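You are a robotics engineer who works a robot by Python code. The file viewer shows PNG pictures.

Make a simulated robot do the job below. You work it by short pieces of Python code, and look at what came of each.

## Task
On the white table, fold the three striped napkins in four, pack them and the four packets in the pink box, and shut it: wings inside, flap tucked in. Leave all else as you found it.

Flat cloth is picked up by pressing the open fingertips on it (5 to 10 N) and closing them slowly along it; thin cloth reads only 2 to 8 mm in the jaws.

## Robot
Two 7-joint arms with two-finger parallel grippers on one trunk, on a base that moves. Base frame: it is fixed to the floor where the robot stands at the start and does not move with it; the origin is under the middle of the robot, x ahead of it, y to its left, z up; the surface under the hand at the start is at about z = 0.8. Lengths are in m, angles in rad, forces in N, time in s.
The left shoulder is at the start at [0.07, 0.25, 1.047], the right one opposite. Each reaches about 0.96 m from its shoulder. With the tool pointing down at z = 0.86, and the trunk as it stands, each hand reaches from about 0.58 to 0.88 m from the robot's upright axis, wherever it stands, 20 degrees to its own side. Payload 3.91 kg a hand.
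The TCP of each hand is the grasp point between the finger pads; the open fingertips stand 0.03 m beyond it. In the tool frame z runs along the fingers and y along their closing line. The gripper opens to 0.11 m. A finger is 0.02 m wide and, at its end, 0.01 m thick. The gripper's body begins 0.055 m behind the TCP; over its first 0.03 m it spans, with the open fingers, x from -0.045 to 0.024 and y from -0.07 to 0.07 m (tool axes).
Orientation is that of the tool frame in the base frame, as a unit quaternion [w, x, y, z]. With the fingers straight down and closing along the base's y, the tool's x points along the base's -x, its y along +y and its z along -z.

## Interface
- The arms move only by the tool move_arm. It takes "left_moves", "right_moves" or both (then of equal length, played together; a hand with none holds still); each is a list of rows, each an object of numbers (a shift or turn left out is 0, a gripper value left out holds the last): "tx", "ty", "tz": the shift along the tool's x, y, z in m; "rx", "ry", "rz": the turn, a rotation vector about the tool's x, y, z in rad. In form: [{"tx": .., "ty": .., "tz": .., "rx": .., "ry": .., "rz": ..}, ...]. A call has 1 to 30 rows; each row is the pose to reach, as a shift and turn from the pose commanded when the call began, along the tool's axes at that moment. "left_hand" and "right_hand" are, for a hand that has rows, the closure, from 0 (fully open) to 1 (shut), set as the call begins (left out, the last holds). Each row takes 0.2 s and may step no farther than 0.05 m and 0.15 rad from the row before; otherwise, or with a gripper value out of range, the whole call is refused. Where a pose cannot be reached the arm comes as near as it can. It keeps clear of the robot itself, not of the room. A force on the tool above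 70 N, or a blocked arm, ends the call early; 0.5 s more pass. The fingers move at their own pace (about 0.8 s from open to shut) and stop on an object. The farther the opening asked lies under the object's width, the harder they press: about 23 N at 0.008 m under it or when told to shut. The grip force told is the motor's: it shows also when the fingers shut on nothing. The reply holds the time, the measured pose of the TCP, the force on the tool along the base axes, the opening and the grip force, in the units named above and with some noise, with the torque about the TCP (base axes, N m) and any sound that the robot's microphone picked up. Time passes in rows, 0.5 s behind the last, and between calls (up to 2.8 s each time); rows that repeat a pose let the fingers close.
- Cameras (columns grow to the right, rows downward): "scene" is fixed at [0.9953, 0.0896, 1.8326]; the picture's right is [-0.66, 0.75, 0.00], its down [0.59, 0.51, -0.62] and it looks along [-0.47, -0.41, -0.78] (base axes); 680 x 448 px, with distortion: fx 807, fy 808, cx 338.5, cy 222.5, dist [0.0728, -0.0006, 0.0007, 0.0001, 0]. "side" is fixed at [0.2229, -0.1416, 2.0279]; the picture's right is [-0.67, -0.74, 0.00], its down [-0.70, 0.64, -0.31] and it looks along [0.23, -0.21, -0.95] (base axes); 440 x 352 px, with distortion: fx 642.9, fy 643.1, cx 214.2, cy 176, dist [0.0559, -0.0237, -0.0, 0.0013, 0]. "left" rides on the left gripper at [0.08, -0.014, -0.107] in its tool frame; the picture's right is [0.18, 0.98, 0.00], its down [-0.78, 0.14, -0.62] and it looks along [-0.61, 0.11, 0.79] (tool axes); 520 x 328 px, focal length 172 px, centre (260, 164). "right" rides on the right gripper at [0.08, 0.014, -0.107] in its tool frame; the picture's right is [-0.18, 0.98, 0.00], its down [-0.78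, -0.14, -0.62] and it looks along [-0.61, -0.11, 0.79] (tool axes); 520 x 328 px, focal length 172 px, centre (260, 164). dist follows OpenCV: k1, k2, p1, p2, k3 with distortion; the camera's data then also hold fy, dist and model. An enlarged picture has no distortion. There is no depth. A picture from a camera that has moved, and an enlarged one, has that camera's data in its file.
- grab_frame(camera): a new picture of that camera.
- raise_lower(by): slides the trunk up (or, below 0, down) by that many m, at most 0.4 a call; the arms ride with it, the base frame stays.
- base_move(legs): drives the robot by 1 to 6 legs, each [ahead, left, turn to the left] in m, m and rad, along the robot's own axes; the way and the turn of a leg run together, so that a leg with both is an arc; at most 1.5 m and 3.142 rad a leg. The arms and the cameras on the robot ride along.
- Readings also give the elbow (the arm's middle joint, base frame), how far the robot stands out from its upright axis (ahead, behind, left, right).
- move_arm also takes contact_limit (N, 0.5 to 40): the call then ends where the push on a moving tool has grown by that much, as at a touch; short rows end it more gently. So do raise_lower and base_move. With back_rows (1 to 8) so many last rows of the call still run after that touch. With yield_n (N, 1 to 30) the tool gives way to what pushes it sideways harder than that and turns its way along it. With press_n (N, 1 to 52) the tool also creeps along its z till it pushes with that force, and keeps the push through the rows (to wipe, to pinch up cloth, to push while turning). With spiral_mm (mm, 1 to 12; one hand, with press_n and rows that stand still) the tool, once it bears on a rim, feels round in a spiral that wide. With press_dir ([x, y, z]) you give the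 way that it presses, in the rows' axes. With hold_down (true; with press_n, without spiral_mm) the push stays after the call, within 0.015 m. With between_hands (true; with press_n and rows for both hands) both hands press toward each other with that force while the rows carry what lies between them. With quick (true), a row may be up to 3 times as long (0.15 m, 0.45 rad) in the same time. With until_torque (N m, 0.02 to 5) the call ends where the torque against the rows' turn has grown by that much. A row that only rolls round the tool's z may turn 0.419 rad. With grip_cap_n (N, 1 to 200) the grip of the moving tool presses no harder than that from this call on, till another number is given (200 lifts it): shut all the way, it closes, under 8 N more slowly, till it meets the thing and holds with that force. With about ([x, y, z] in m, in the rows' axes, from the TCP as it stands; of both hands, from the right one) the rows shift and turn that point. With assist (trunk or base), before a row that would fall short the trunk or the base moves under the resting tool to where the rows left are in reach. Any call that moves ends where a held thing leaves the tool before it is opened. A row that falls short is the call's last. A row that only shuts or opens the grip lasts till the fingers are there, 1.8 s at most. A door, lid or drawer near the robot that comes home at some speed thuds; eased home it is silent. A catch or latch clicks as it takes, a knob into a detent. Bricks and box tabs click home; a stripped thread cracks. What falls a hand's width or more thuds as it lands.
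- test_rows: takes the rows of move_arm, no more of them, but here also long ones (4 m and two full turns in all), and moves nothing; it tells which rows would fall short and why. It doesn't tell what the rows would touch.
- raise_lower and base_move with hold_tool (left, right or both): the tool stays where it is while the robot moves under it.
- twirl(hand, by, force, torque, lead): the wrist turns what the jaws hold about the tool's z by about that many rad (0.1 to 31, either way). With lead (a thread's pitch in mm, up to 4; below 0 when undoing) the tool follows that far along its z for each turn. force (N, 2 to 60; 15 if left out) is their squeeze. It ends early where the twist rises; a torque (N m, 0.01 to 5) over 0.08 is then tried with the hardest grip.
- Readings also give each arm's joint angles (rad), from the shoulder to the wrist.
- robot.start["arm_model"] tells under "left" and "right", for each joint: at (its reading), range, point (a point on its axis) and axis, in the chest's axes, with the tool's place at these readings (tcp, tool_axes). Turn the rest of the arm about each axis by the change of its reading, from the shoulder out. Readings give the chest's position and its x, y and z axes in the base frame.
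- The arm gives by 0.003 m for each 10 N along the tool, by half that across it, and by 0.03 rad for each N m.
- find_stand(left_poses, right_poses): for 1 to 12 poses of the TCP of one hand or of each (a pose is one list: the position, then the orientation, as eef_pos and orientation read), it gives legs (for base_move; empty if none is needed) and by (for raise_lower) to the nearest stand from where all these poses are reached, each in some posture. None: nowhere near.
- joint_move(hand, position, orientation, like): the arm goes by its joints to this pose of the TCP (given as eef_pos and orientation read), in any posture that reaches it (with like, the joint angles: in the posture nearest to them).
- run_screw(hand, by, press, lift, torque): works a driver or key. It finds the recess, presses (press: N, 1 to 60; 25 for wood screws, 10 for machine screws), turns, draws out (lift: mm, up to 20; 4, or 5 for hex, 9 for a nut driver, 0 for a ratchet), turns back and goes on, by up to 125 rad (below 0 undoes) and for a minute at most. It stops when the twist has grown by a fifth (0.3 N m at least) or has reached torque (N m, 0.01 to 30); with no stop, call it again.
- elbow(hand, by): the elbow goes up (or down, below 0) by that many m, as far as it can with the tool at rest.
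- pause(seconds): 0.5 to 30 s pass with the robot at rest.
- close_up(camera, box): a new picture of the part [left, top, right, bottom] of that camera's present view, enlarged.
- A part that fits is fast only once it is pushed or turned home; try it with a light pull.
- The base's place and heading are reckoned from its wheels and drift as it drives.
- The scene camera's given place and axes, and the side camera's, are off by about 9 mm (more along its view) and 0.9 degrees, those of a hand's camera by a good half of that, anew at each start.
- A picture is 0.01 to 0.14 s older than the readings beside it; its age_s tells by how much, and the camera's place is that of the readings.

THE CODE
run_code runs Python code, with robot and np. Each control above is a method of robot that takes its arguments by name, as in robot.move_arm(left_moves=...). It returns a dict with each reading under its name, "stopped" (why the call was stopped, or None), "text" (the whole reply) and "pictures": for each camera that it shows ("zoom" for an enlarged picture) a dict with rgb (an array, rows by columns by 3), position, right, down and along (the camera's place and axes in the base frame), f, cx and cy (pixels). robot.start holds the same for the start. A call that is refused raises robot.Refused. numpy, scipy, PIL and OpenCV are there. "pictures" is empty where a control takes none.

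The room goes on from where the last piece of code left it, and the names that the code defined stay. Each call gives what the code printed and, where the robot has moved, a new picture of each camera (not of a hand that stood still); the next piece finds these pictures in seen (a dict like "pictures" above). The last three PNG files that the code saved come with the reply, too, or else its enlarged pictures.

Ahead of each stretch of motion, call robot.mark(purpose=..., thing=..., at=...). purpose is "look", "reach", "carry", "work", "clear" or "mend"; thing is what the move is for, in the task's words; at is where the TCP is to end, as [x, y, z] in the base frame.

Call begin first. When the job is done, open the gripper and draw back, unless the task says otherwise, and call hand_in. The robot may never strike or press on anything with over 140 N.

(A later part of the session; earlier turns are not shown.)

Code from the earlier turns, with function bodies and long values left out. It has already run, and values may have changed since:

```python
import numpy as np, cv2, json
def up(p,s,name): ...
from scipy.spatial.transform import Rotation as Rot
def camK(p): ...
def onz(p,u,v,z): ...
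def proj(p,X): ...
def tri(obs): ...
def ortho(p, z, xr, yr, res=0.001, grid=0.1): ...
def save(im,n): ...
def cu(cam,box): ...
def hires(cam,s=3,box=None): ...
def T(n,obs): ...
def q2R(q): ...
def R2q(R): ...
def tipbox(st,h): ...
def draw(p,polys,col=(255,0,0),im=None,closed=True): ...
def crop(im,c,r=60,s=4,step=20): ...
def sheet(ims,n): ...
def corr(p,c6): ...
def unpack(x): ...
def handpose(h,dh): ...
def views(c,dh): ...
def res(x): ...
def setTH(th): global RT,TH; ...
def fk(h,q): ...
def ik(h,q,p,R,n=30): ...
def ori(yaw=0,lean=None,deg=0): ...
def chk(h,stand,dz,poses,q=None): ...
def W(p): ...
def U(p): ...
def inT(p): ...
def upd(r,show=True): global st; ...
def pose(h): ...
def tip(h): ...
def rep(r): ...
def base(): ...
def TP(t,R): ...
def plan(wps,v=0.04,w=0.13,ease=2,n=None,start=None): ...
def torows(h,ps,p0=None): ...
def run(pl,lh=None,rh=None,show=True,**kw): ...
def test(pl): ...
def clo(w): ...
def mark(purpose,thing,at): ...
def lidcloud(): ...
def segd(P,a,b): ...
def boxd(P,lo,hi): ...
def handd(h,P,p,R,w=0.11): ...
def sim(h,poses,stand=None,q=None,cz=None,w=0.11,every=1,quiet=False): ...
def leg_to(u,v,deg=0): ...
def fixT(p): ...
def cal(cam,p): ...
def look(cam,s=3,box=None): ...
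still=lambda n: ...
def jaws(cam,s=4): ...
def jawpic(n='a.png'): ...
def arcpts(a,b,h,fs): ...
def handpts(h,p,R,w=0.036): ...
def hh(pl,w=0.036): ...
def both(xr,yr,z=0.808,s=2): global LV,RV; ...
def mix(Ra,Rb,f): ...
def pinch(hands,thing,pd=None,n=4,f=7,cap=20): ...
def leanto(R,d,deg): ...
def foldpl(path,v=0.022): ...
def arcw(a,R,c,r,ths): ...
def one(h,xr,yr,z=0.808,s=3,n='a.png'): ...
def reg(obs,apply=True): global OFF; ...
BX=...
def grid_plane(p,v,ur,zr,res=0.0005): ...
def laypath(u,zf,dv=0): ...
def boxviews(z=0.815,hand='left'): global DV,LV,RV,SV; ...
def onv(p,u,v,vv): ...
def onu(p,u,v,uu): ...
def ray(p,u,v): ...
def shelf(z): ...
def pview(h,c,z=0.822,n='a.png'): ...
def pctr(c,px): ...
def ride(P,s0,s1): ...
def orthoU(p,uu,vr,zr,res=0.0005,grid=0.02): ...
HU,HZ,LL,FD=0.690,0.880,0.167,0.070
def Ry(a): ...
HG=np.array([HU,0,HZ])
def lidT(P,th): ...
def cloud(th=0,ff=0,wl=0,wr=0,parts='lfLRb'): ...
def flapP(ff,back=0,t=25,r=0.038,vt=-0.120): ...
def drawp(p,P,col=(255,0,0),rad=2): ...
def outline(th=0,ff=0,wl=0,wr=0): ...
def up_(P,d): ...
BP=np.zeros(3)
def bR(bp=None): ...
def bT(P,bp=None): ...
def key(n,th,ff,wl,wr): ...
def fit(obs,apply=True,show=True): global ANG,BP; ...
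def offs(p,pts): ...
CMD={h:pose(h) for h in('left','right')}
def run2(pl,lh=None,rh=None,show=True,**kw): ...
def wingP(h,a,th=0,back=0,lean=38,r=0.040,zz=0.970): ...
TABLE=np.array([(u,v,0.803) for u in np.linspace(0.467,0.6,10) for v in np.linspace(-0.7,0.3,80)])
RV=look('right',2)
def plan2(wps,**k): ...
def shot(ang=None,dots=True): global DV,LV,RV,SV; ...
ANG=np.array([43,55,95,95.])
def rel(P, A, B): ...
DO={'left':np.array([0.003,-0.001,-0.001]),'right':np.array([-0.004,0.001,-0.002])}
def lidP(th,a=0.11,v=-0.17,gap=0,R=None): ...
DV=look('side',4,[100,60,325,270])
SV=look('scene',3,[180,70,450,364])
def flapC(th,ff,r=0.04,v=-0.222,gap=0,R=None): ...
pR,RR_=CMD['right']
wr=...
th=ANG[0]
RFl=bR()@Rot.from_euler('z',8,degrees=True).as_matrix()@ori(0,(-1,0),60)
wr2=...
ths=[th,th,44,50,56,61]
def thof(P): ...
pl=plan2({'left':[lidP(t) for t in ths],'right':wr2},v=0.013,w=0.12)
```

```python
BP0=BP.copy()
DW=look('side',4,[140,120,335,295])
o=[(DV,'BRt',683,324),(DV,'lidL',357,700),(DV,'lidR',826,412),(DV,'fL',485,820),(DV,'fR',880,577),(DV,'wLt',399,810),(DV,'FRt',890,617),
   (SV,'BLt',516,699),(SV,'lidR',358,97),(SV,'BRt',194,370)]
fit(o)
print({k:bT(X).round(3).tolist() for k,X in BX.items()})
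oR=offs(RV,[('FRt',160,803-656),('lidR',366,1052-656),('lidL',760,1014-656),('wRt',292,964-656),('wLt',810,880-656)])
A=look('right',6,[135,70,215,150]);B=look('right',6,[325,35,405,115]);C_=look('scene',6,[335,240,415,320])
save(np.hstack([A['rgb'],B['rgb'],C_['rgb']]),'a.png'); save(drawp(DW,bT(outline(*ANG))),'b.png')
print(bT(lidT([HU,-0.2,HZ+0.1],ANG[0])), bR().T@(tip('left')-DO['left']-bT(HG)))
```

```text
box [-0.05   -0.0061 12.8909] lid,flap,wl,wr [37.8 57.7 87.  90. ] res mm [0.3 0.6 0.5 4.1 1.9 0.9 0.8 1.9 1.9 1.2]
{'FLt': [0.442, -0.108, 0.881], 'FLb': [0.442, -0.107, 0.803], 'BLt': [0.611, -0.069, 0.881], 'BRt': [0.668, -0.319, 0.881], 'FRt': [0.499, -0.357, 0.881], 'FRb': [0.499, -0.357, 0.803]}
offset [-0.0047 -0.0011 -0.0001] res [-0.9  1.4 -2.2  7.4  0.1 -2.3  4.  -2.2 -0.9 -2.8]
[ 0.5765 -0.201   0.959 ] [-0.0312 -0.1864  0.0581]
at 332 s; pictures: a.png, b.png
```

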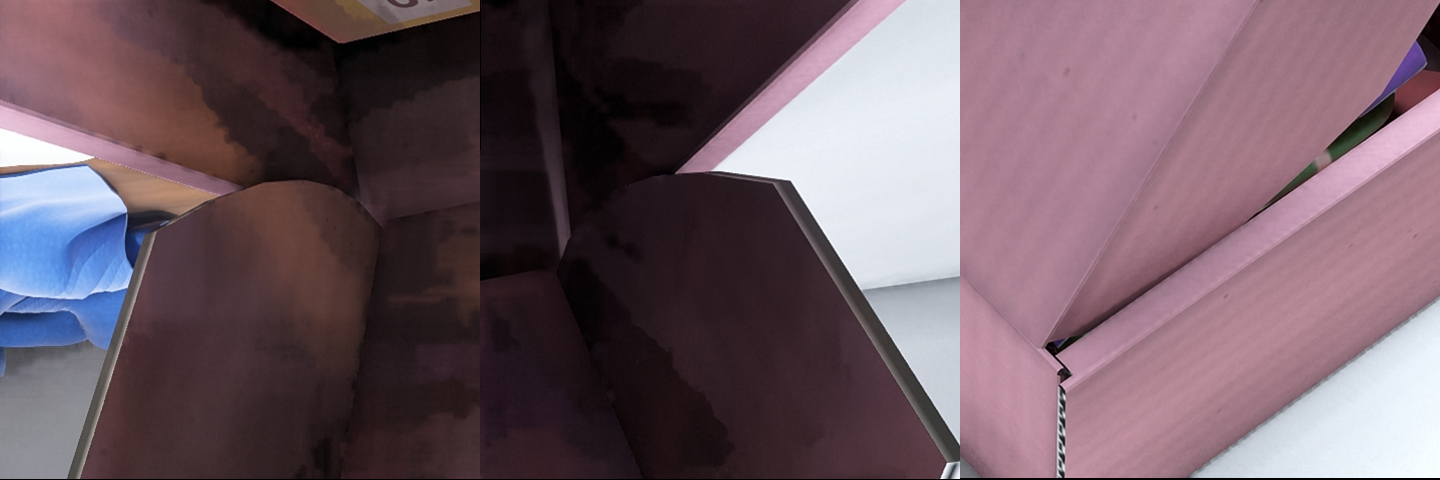

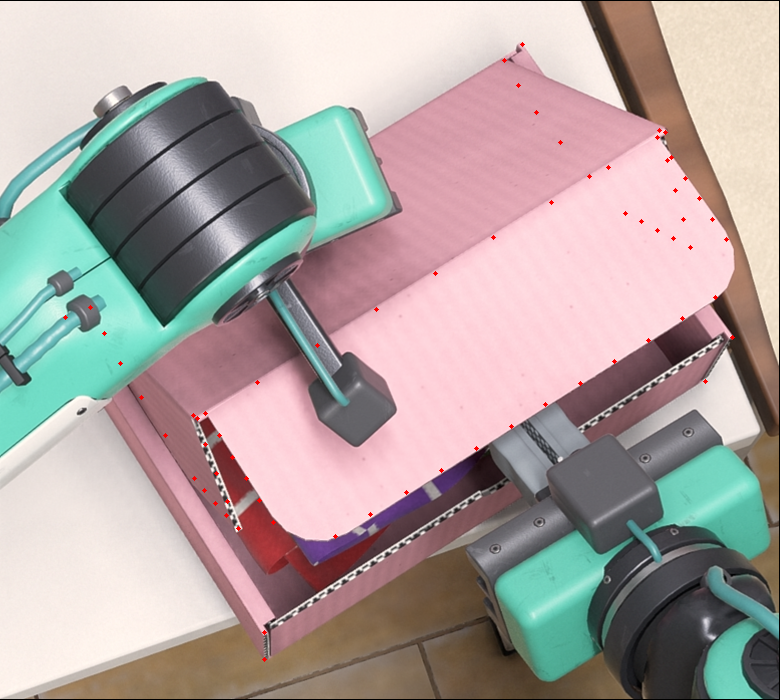

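```python
DO['right']=np.array([-0.0047,-0.001,-0.0005])
BPT=np.array([0.001,-0.004,2.0]); BPS=BP.copy()
def wallP(bp,gap=0,z=0.853,lean=80,v=-0.203):
    R=bR(bp)@ori(0,(-1,0),lean)
    return TP(bT([0.5184-0.0017-gap,v,z],bp)+DO['right'],R)
A0=wallP(BPS,0.018)
wr=[TP((0.482,-0.232,0.932),mix(RFl,A0[1],.6)),TP((0.458,-0.234,0.908),A0[1]),wallP(BPS,0.02,0.88),wallP(BPS,0.008)]
pl=plan2({'right':wr},v=0.025,w=0.12)
OBST=np.vstack([bT(cloud(*ANG))+DO['right'],TABLE]); qq=sim('right',pl['right'],w=0.08); test(pl)
print(hh({'left':[CMD['left']]*len(pl['right']),'right':pl['right']},0.08).min())
push=[wallP(BPS+(BPT-BPS)*f) for f in (0,.25,.5,.75,1)]
OBST=TABLE; sim('right',push,q=qq,w=0.08); test({'right':pl['right']+push})
print(handd('right',bT(cloud(61,62,88,88,'lfLR'),BPT)+DO['right'],*push[-1],0.08).min())
```

```text
r [ 0.491 -0.23   0.957] err 0.000 arm 0.096 hand 0.019 [ 0.88  0.41 -1.44  2.44 -0.12 -1.83  1.3 ] elb [ 0.39 -0.61  0.94]
r [ 0.488 -0.231  0.945] err 0.000 arm 0.097 hand 0.035 [ 0.85  0.44 -1.52  2.44 -0.27 -1.77  1.33] elb [ 0.38 -0.62  0.93]
r [ 0.48  -0.232  0.929] err 0.000 arm 0.098 hand 0.040 [ 0.82  0.47 -1.63  2.41 -0.48 -1.71  1.39] elb [ 0.37 -0.63  0.93]
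r [ 0.464 -0.234  0.914] err 0.000 arm 0.100 hand 0.024 [ 0.78  0.48 -1.73  2.39 -0.67 -1.69  1.43] elb [ 0.35 -0.64  0.92]
r [ 0.45  -0.234  0.896] err 0.000 arm 0.102 hand 0.019 [ 0.74  0.49 -1.79  2.36 -0.78 -1.68  1.47] elb [ 0.34 -0.64  0.91]
r [ 0.444 -0.234  0.873] err 0.000 arm 0.104 hand 0.020 [ 0.71  0.49 -1.82  2.31 -0.82 -1.66  1.51] elb [ 0.33 -0.64  0.9 ]
r [ 0.451 -0.233  0.859] err 0.000 arm 0.105 hand 0.018 [ 0.71  0.49 -1.83  2.27 -0.83 -1.64  1.54] elb [ 0.33 -0.64  0.9 ]
r [ 0.456 -0.232  0.852] err 0.000 arm 0.105 hand 0.012 [ 0.71  0.49 -1.82  2.25 -0.82 -1.62  1.56] elb [ 0.33 -0.64  0.9 ]
8 rows; every row is in reach
0.053
r [ 0.463 -0.23   0.852] err 0.000 arm 0.104 hand 0.040 [ 0.72  0.49 -1.81  2.24 -0.81 -1.61  1.56] elb [ 0.34 -0.64  0.9 ]
r [ 0.475 -0.225  0.853] err 0.000 arm 0.098 hand 0.040 [ 0.72  0.46 -1.78  2.2  -0.79 -1.64  1.56] elb [ 0.34 -0.63  0.9 ]
r [ 0.488 -0.221  0.853] err 0.000 arm 0.093 hand 0.040 [ 0.71  0.42 -1.75  2.17 -0.77 -1.67  1.55] elb [ 0.34 -0.61  0.89]
r [ 0.5   -0.216  0.852] err 0.000 arm 0.088 hand 0.040 [ 0.71  0.38 -1.72  2.13 -0.75 -1.7   1.55] elb [ 0.35 -0.6   0.89]
r [ 0.513 -0.211  0.852] err 0.000 arm 0.083 hand 0.040 [ 0.71  0.35 -1.69  2.08 -0.73 -1.72  1.54] elb [ 0.35 -0.59  0.89]
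13 rows; every row is in reach
0.04931978425858668
at 332 s; pictures: scene, side
```

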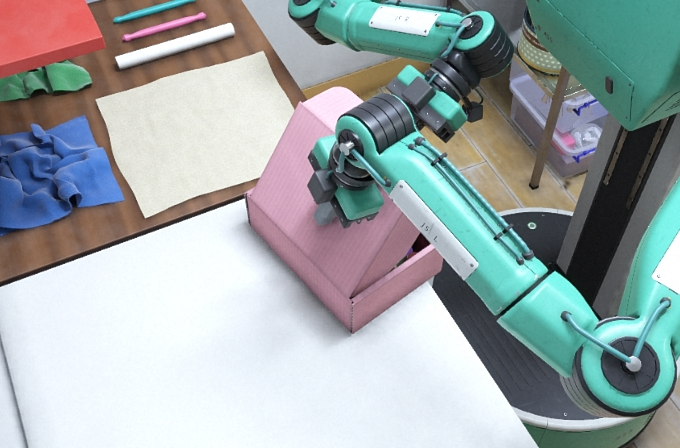

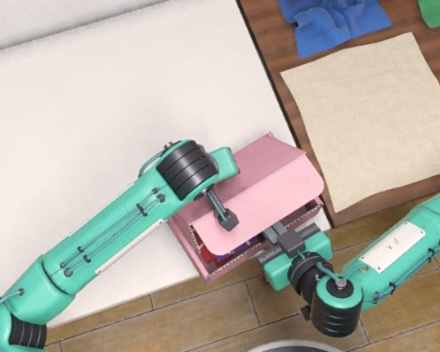

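```python
Z=0.861
wr=[TP((0.482,-0.232,0.932),mix(RFl,A0[1],.6)),TP((0.458,-0.234,0.908),A0[1]),wallP(BPS,0.02,0.885),wallP(BPS,0.007,Z)]
mark('mend','pink box',wallP(BPT,0,Z)[0])
r=run2(plan2({'right':wr},v=0.025,w=0.12),rh=clo(0.08))
r=run2(plan2({'right':[wallP(BPS+(BPT-BPS)*f,0,Z) for f in (0,.25,.5)]},v=0.006,ease=1),contact_limit=14)
BP=BPS+(BPT-BPS)*.5
shot([48,60,87,87])
```

```text
t=334.3 stopped: None [] {"right joints allow a turn about the tool's z of": [2.793, -5.061]}
  L tip [ 0.6019 -0.1822  0.9402] z [ 0.21 -0.27 -0.94] F [2.2 0.9 1. ] w 0.0 g 16.3 elb [0.43 0.21 1.04] q [ 1.16  0.5  -1.14  1.92  1.16 -1.56  1.31]
  R tip [ 0.4562 -0.2326  0.8594] z [ 0.96  0.22 -0.17] F [ 1.3 -0.  -0.6] w 0.0796 g 0.0 elb [ 0.33 -0.64  0.9 ] q [ 0.7   0.5  -1.8   2.27 -0.83 -1.62  1.53]
right meas-cmd mm [-0.3 -1.3 -1.2] deg [ 0.2 -0.2  0.2]
t=336.3 stopped: None [] {"right joints allow a turn about the tool's z of": [2.443, -5.061]}
  L tip [ 0.6019 -0.182   0.9415] z [ 0.22 -0.27 -0.94] F [3.3 1.2 3.5] w 0.0 g 17.2 elb [0.43 0.21 1.04] q [ 1.16  0.5  -1.14  1.92  1.16 -1.56  1.31]
  R tip [ 0.4854 -0.2213  0.8599] z [ 0.98  0.14 -0.17] F [-3.8 -0.6 -0.5] w 0.0796 g 0.0 elb [ 0.34 -0.61  0.89] q [ 0.71  0.43 -1.74  2.19 -0.77 -1.67  1.52]
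right meas-cmd mm [-2.3 -1.  -0.7] deg [ 0.1 -0.2  0.5]
at 336 s; pictures: scene, right, side, b.png, a.png
```

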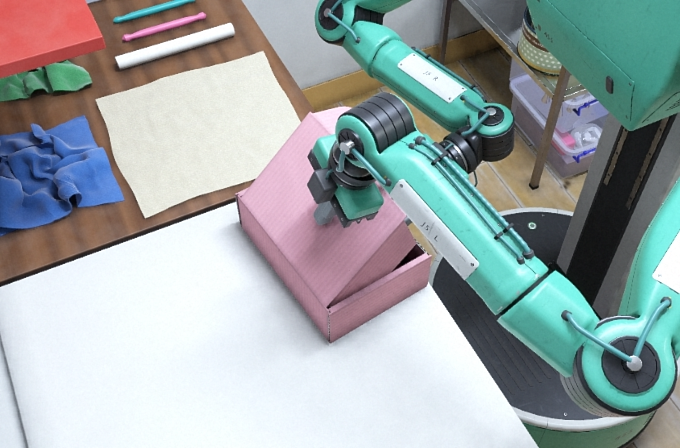

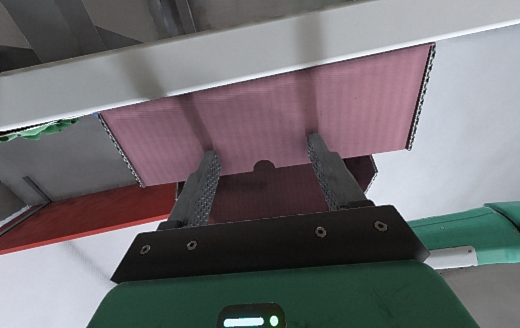

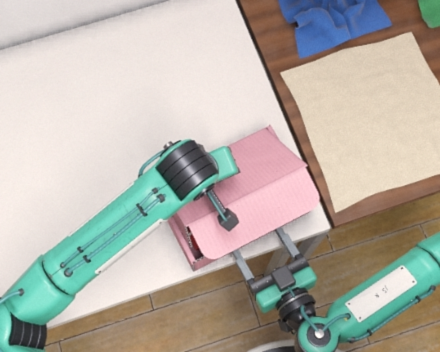

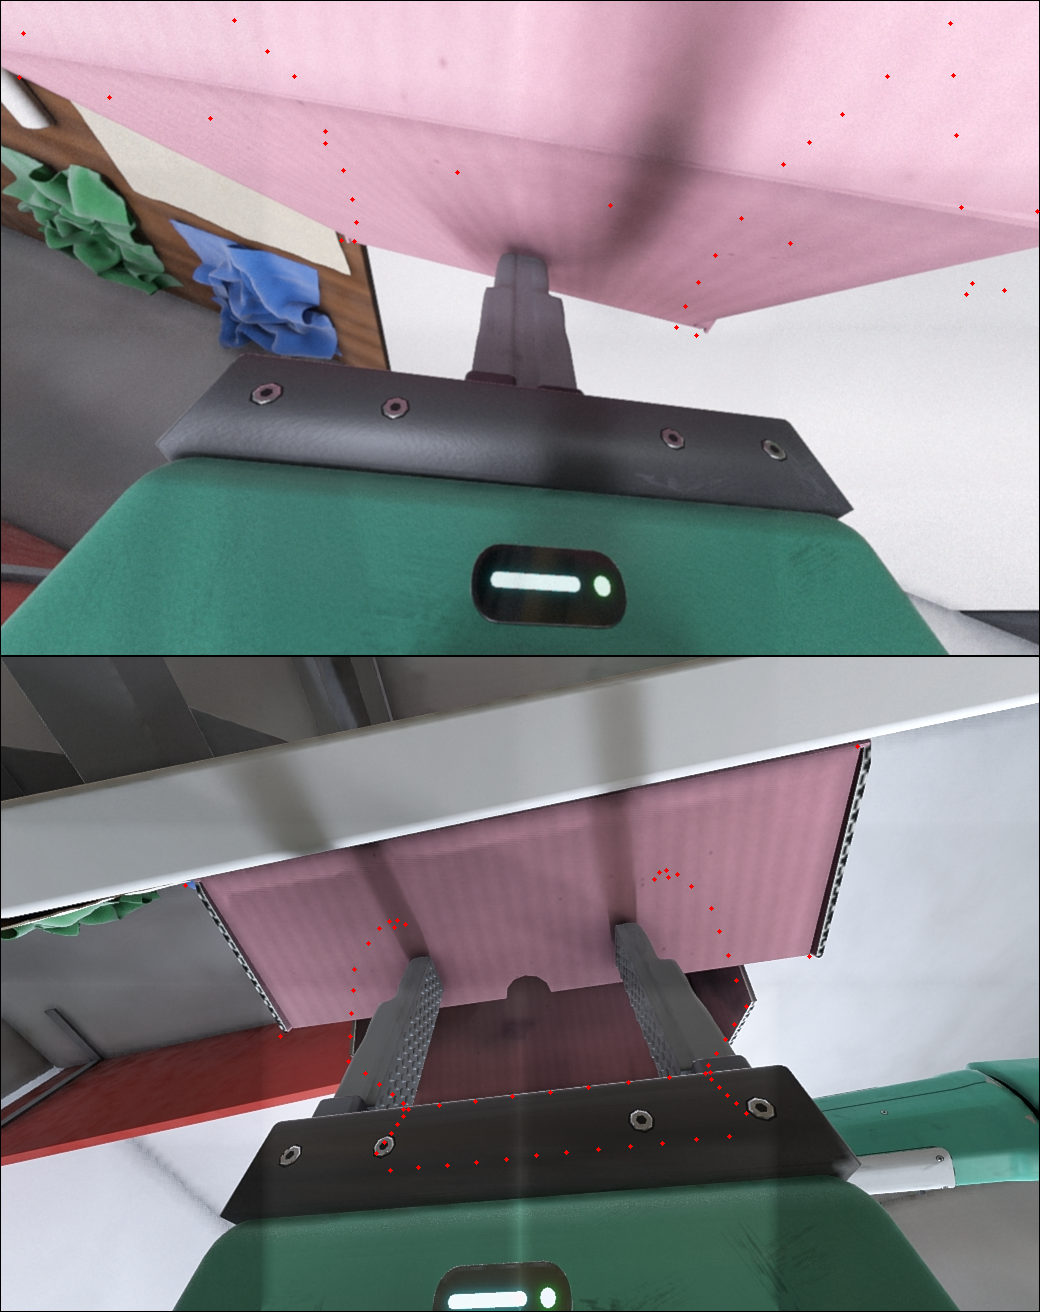

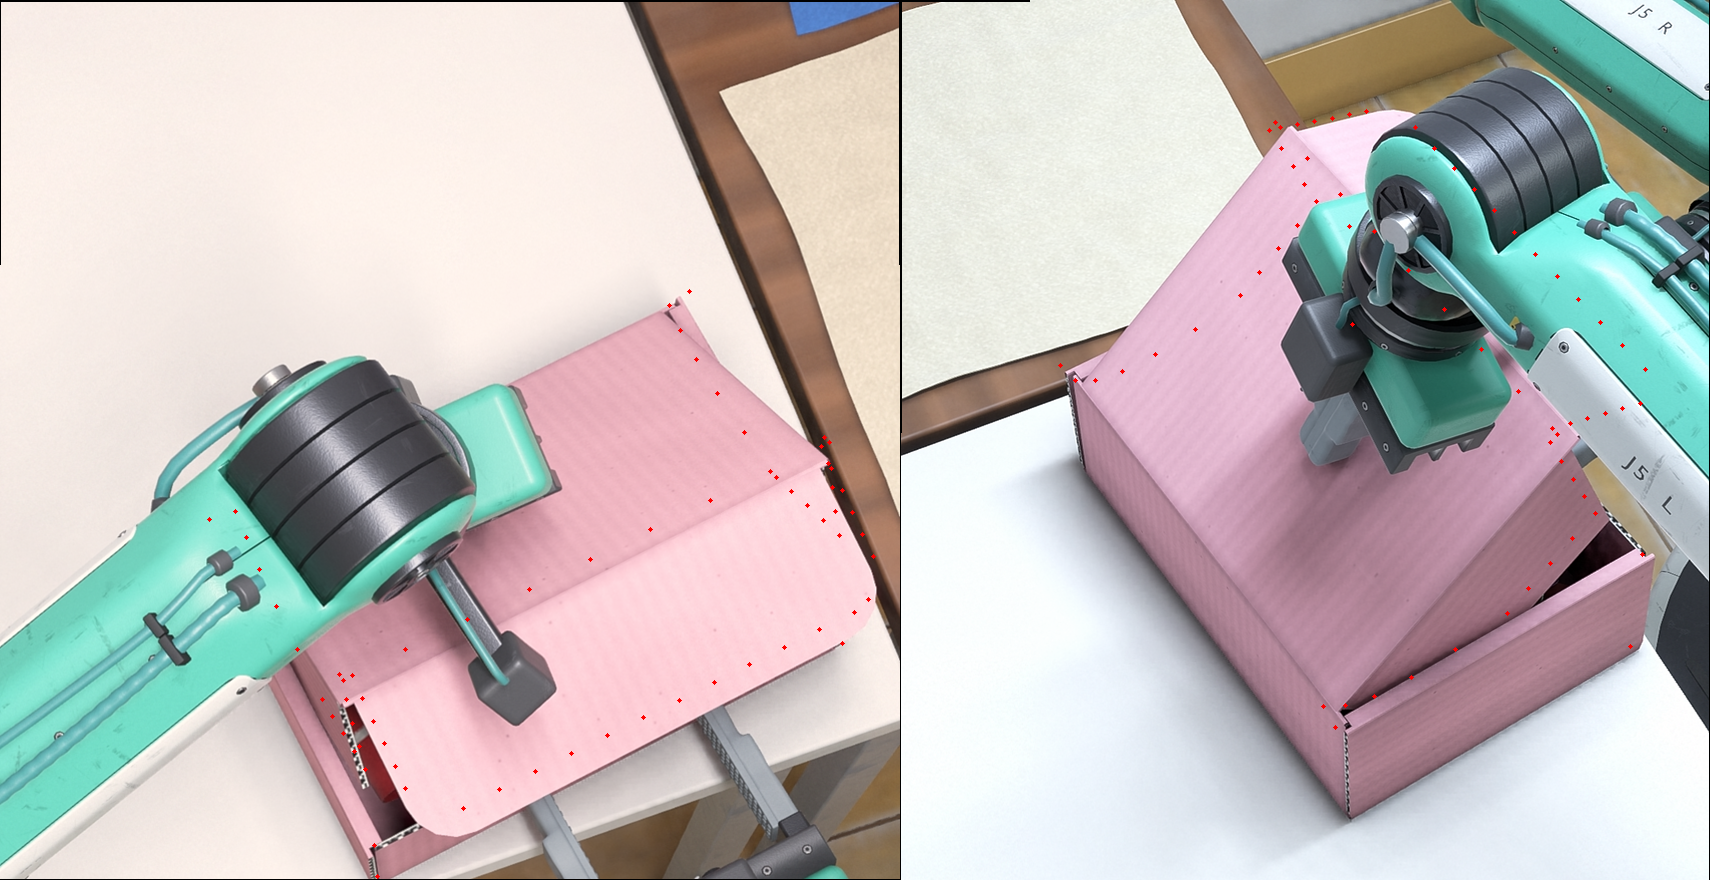

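```python
ANG=np.array([51,60,87,87.])
o=[(DV,'BRt',681,298),(DV,'lidL',342,706),(DV,'lidR',829,462),(DV,'fL',458,836),(DV,'fR',853,634),(DV,'wLt',367,787),(DV,'FLt',371,858),
   (SV,'BLt',446,727),(SV,'lidR',391,127),(SV,'BRt',167,372),(SV,'FLt',753,557),(SV,'lidL',679,437)]
fit(o)
def lidgap(bp,th):   # left tip's contact edge against the lid plane: (gap, distance from hinge)
    p,R=pose('left'); t=p+.03*R[:,2]+0.009*R[:,0]+0.007*R[:,1]-DO['left']; q=Ry(th).T@bR(bp).T@(t-bT(HG+[0,-0.2,0],bp)); return round(q[0]-0.0015,4),round(q[2],4)
print(lidgap(BP,ANG[0]))
off=BP-(BPS+(BPT-BPS)*.5); print(off)
for t in (58,60,62,64): print(t,lidgap(BPT+off,t))
```

```text
box [-0.0281 -0.0011  7.8874] lid,flap,wl,wr [50.5 59.  88.4 87. ] res mm [0.7 0.8 1.2 2.9 0.7 0.4 0.6 2.  1.4 1.5 0.9 1. ]
(np.float64(0.0011), np.float64(0.0844))
[-0.0036  0.0039  0.442 ]
58 (np.float64(-0.003), np.float64(0.1075))
60 (np.float64(0.0007), np.float64(0.1075))
62 (np.float64(0.0045), np.float64(0.1074))
64 (np.float64(0.0082), np.float64(0.1071))
at 336 s; pictures: none, as the robot has not moved
```

```python
r=run2(plan2({'right':[wallP(BPS+(BPT-BPS)*f,0,Z) for f in (.75,1.02)]},v=0.006,ease=1),contact_limit=14)
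BP=BPT+off
shot([60,60,88,88])
```

```text
t=338.2 stopped: None [] {"right joints allow a turn about the tool's z of": [2.094, -5.061]}
  L tip [ 0.6026 -0.182   0.9404] z [ 0.22 -0.27 -0.94] F [4.  0.6 1.2] w 0.0 g 17.1 elb [0.43 0.21 1.04] q [ 1.16  0.5  -1.14  1.91  1.16 -1.56  1.31]
  R tip [ 0.5115 -0.2102  0.86  ] z [ 0.98  0.05 -0.17] F [-3.7 -0.2 -0.6] w 0.0796 g 0.1 elb [ 0.35 -0.59  0.88] q [ 0.72  0.35 -1.68  2.11 -0.74 -1.73  1.52]
right meas-cmd mm [-2.4  0.  -0.6] deg [ 0.  -0.1  0.8]
at 338 s; pictures: scene, right, side, b.png, a.png
```

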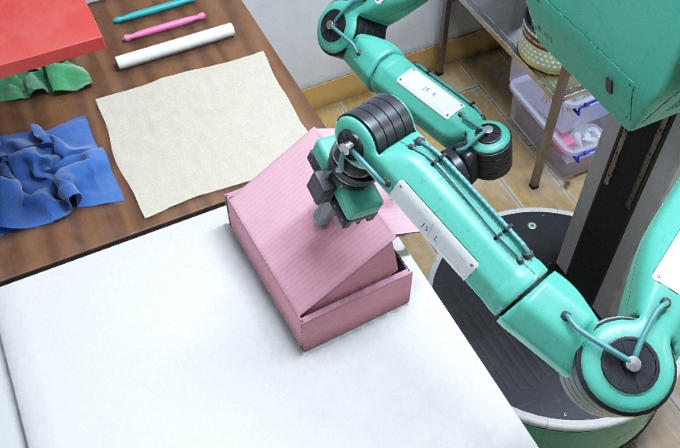

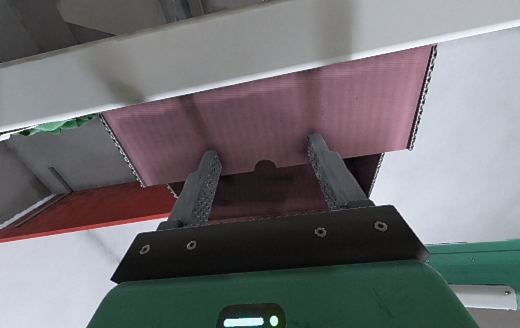

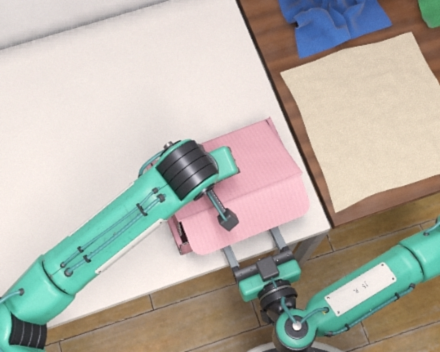

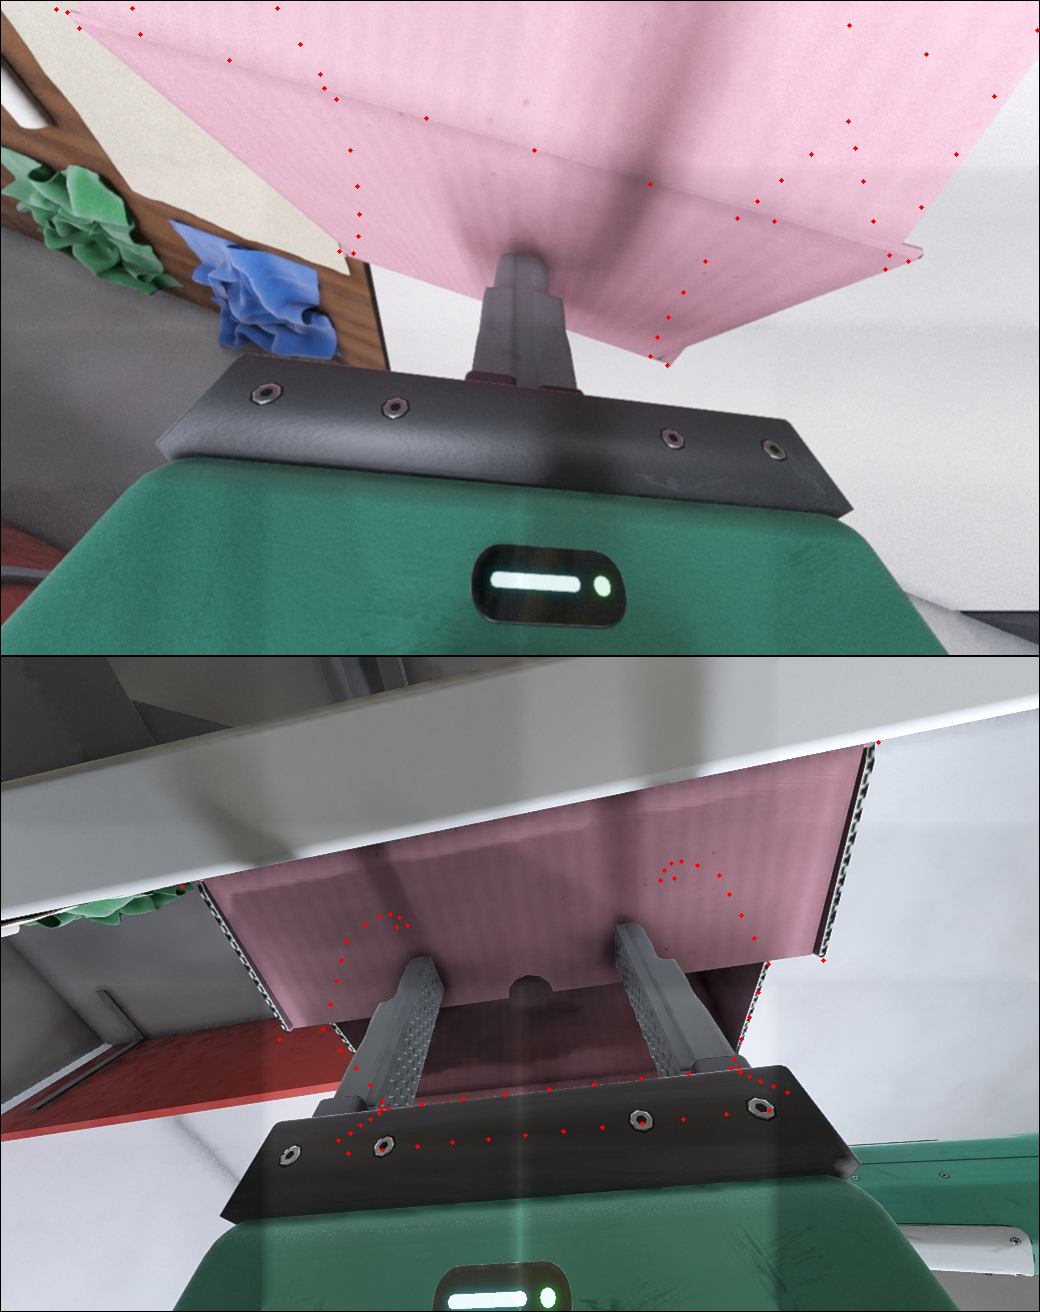

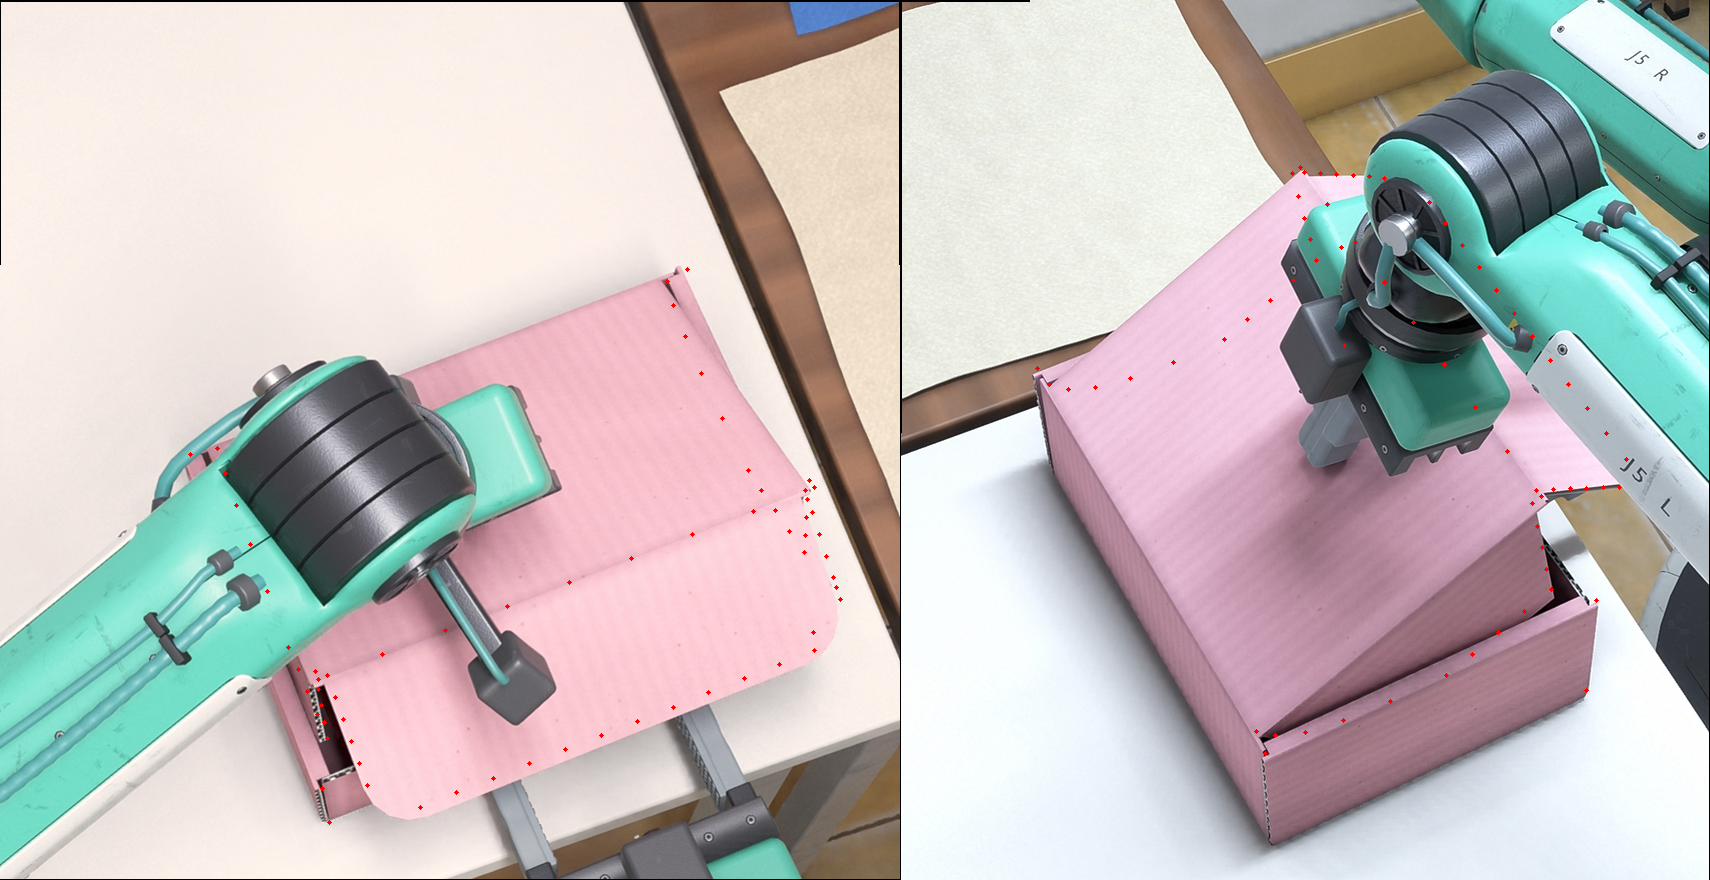

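```python
ANG=np.array([60,60,88,88.])
o=[(DV,'BRt',681,268),(DV,'lidL',313,687),(DV,'lidR',809,492),(DV,'fL',425,817),(DV,'fR',815,662),(DV,'wLt',323,741),(DV,'FLt',315,786),(DV,'FLb',325,821),
   (SV,'BLt',365,756),(SV,'lidR',402,173),(SV,'BRt',134,376),(SV,'FLt',694,604),(SV,'lidL',647,503),(SV,'FLb',686,697),(SV,'wLt',655,600)]
fit(o); print(lidgap(BP,ANG[0]))
oR=offs(RV,[('FRt',287,1030-656),('FLt',823,956-656)]+[])
th=ANG[0]
RFl=bR()@Rot.from_euler('z',4,degrees=True).as_matrix()@ori(0,(-1,0),62)
pR,RW=CMD['right']
wr=[TP((0.478,-0.213,0.866),RW),TP((0.452,-0.215,0.895),RW),TP((0.448,-0.215,0.935),mix(RW,RFl,.2)),TP((0.468,-0.215,0.958),mix(RW,RFl,.7)),flapC(th,ANG[1],0.043,-0.21,gap=0.014),flapC(th,ANG[1],0.043,-0.21,gap=0.003)]
pl=plan2({'right':wr},v=0.022,w=0.12)
OBST=np.vstack([bT(cloud(*ANG))+DO['right'],TABLE]); qq=sim('right',pl['right'],w=-0.006); test(pl)
print(hh({'left':[CMD['left']]*len(pl['right']),'right':pl['right']},0.01).min())
```

```text
box [-0.0012  0.0023  2.6654] lid,flap,wl,wr [61.7 49.4 87.3 88. ] res mm [0.6 1.1 0.5 2.  1.5 0.8 1.4 0.4 1.1 1.1 1.6 1.1 0.9 1.4 1.4]
(np.float64(0.0026), np.float64(0.1075))
offset [-0.0021 -0.0008 -0.0013] res [ 0.3  2.1 -0.3 -1.8]
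r [ 0.507 -0.211  0.861] err 0.000 arm 0.083 hand 0.011 [ 0.7   0.34 -1.68  2.11 -0.74 -1.75  1.51] elb [ 0.35 -0.58  0.88]
r [ 0.492 -0.212  0.863] err 0.000 arm 0.084 hand 0.021 [ 0.69  0.34 -1.7   2.13 -0.76 -1.77  1.5 ] elb [ 0.34 -0.58  0.88]
r [ 0.471 -0.213  0.869] err 0.000 arm 0.086 hand 0.040 [ 0.67  0.33 -1.72  2.18 -0.8  -1.82  1.48] elb [ 0.34 -0.58  0.87]
r [ 0.456 -0.215  0.885] err 0.000 arm 0.086 hand 0.041 [ 0.66  0.32 -1.72  2.23 -0.82 -1.87  1.43] elb [ 0.34 -0.57  0.87]
r [ 0.45  -0.215  0.905] err 0.000 arm 0.084 hand 0.027 [ 0.66  0.31 -1.7   2.28 -0.8  -1.9   1.37] elb [ 0.34 -0.57  0.87]
r [ 0.448 -0.215  0.926] err 0.000 arm 0.082 hand 0.022 [ 0.67  0.29 -1.65  2.34 -0.76 -1.92  1.3 ] elb [ 0.34 -0.56  0.87]
r [ 0.452 -0.215  0.945] err 0.000 arm 0.079 hand 0.022 [ 0.67  0.27 -1.56  2.39 -0.64 -1.94  1.22] elb [ 0.35 -0.56  0.87]
r [ 0.467 -0.215  0.957] err 0.000 arm 0.075 hand 0.017 [ 0.69  0.27 -1.44  2.41 -0.47 -1.95  1.17] elb [ 0.36 -0.55  0.88]
r [ 0.486 -0.214  0.964] err 0.000 arm 0.072 hand 0.017 [ 0.72  0.26 -1.35  2.4  -0.32 -1.93  1.15] elb [ 0.36 -0.55  0.89]
r [ 0.498 -0.213  0.962] err 0.000 arm 0.072 hand 0.011 [ 0.73  0.27 -1.31  2.38 -0.25 -1.91  1.14] elb [ 0.37 -0.56  0.89]
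r [ 0.5   -0.213  0.955] err 0.000 arm 0.073 hand 0.004 [ 0.73  0.28 -1.32  2.37 -0.25 -1.89  1.16] elb [ 0.37 -0.56  0.89]
11 rows; every row is in reach
0.031
at 338 s; pictures: scene, side
```

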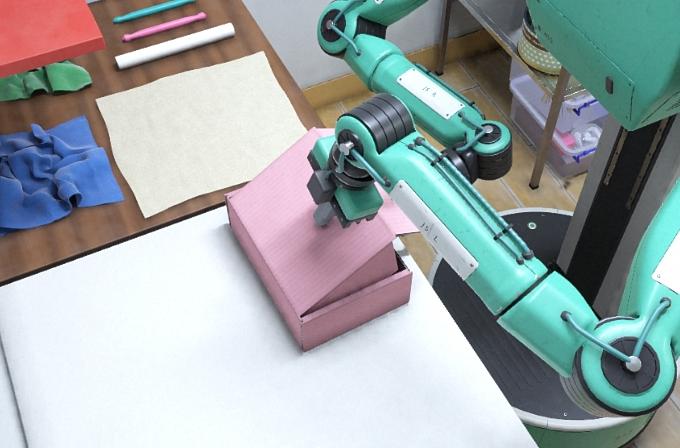

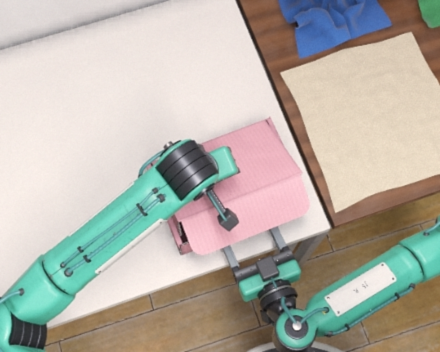

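```python
DO['right']=np.array([-0.003,-0.001,-0.001])
mark('reach','flap of the pink box',pl['right'][-1][0])
r=run2(pl,rh=clo(0.004))
shot([61.7,52,88,88])
```

```text
t=340.8 stopped: None [] {"right joints allow a turn about the tool's z of": [1.571, -5.76]}
  L tip [ 0.6016 -0.1822  0.9403] z [ 0.21 -0.27 -0.94] F [0.9 0.  1.8] w 0.0 g 17.4 elb [0.43 0.21 1.04] q [ 1.16  0.5  -1.14  1.92  1.16 -1.56  1.31]
  R tip [ 0.4988 -0.2132  0.9549] z [ 0.88  0.1  -0.47] F [ 1.3  0.2 -0.6] w 0.0032 g 0.0 elb [ 0.28 -0.52  0.82] q [ 0.44  0.18 -1.1   2.37 -0.45 -1.78  0.84]
right meas-cmd mm [-1.  -0.2 -0.5] deg [ 0.1 -0.2  0. ]
at 341 s; pictures: scene, right, side, b.png, a.png
```

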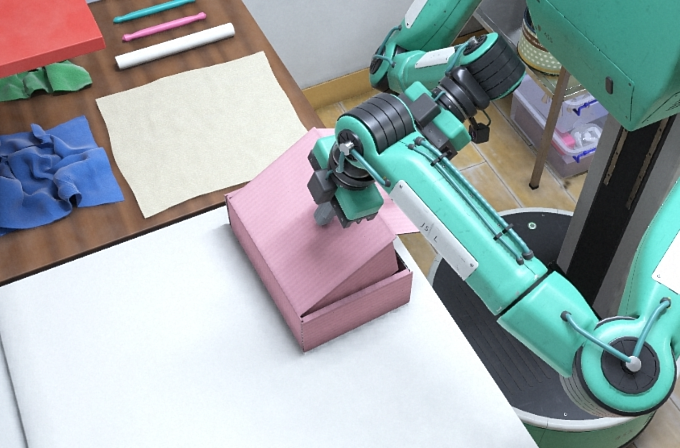

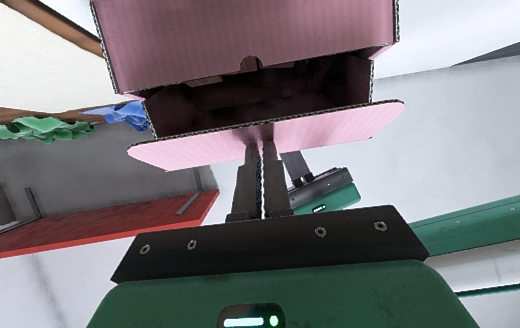

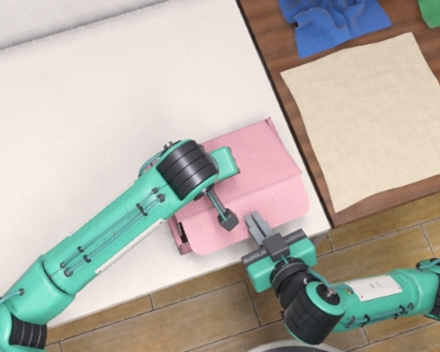

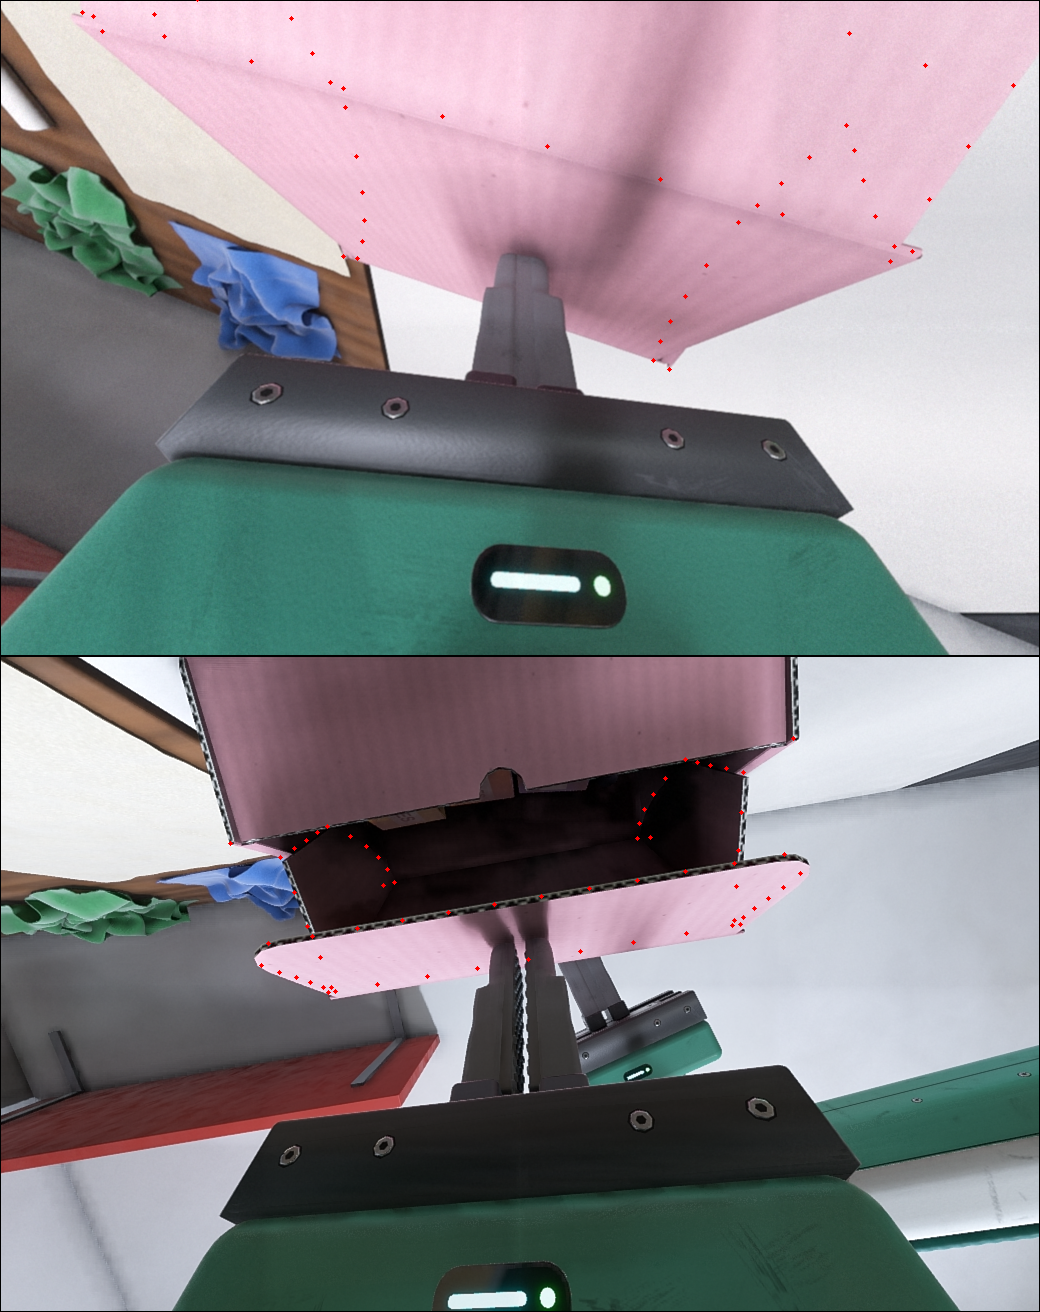

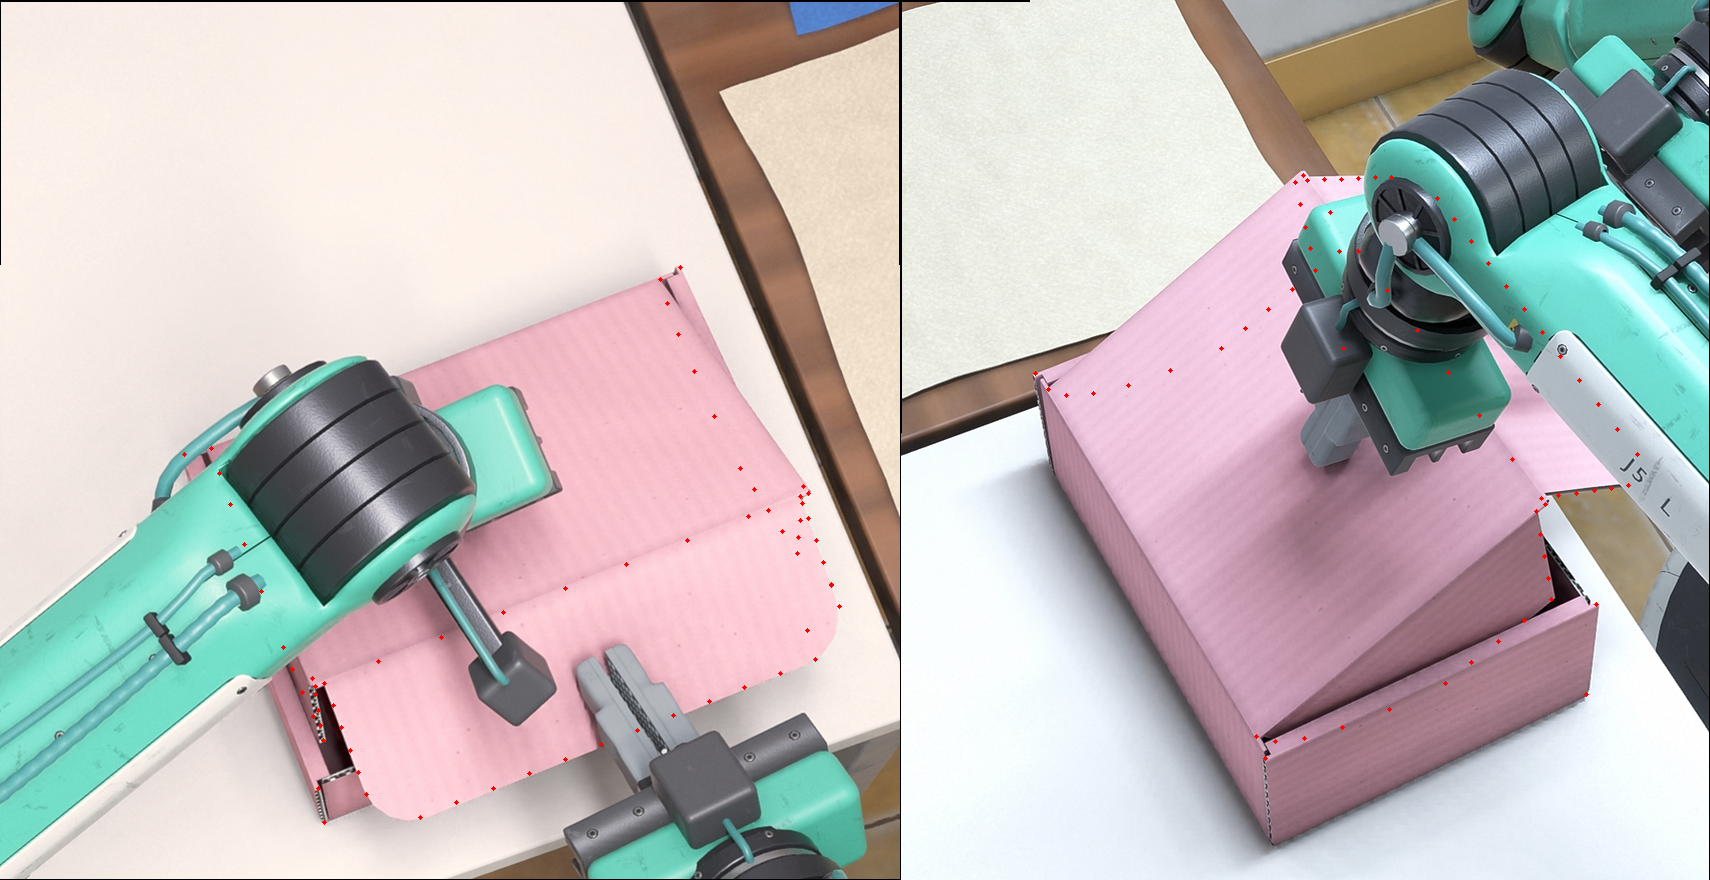

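```python
def flapD(th,ff,lean,rc=0.047,v=-0.207,gap=0):
    R=bR()@Rot.from_euler('z',4*max(0,(82-lean)/20),degrees=True).as_matrix()@ori(0,(-1,0),lean)
    a=np.radians(ff); rho=np.array([-np.sin(a),0,np.cos(a)]); n=np.array([np.cos(a),0,np.sin(a)]); nw=bR()@Ry(th)@n
    s=0.009*abs(R[:,0]@nw)
    return TP(bT(lidT(np.array([HU,v,HZ+LL])+rc*rho+(0.0015+gap+s)*n,th))+DO['right'],R)
L61=CMD['left']
def lidQ(t): return rel(L61,(lidP(61.7)[0],np.eye(3)),(lidP(t)[0],np.eye(3)))
seq=[(60.5,56,63,.041),(60,65,66,.043),(60,78,71,.046),(60,90,75,.047)]
pl=plan2({'left':[lidQ(t) for t,f,l,rc in seq],'right':[flapD(t,f,l,rc) for t,f,l,rc in seq]},v=0.007,w=0.06,ease=1)
print(len(pl['left']),hh(pl,0.004).min()); OBST=np.vstack([bT(cloud(parts='b'))+DO['right'],TABLE]); sim('right',pl['right']+[flapD(60,107,82),flapD(68,107,82)],w=-0.006,every=2)
mark('work','flap of the pink box',flapD(68,107,82)[0])
r=run2(pl)
shot([60,90,88,88])
```

```text
7 0.035
r [ 0.5   -0.211  0.952] err 0.000 arm 0.128 hand 0.066 [ 0.44  0.18 -1.11  2.36 -0.45 -1.77  0.85] elb [ 0.28 -0.52  0.82]
r [ 0.503 -0.21   0.941] err 0.000 arm 0.137 hand 0.054 [ 0.42  0.22 -1.16  2.33 -0.55 -1.69  0.92] elb [ 0.27 -0.54  0.82]
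r [ 0.508 -0.21   0.93 ] err 0.000 arm 0.145 hand 0.042 [ 0.4   0.25 -1.21  2.29 -0.66 -1.61  0.99] elb [ 0.26 -0.55  0.82]
r [ 0.514 -0.21   0.924] err 0.000 arm 0.148 hand 0.034 [ 0.4   0.27 -1.23  2.25 -0.72 -1.55  1.05] elb [ 0.26 -0.56  0.82]
r [ 0.525 -0.209  0.895] err 0.000 arm 0.151 hand 0.006 [ 0.37  0.31 -1.28  2.14 -0.9  -1.44  1.2 ] elb [ 0.25 -0.57  0.82]
t=342.6 stopped: None [] {"left joints allow a turn about the tool's z of": [4.363, -1.92], "right joints allow a turn about the tool's z of": [2.443, -5.76]}
  L tip [ 0.6033 -0.1821  0.9424] z [ 0.21 -0.27 -0.94] F [ 0.7  0.5 -0.1] w 0.0 g 17.2 elb [0.44 0.21 1.04] q [ 1.17  0.5  -1.15  1.91  1.17 -1.55  1.31]
  R tip [ 0.5135 -0.2098  0.9232] z [ 0.96  0.07 -0.25] F [ 0.2 -0.2  1.5] w 0.0032 g 0.1 elb [ 0.26 -0.56  0.82] q [ 0.4   0.28 -1.23  2.26 -0.74 -1.55  1.05]
left meas-cmd mm [ 0.7 -0.1 -0.8] deg [-0.  -0.2 -0.1]
right meas-cmd mm [-1.  -0.2 -0.7] deg [-0.1 -0.3  0.2]
at 343 s; pictures: scene, right, side, b.png, a.png
```

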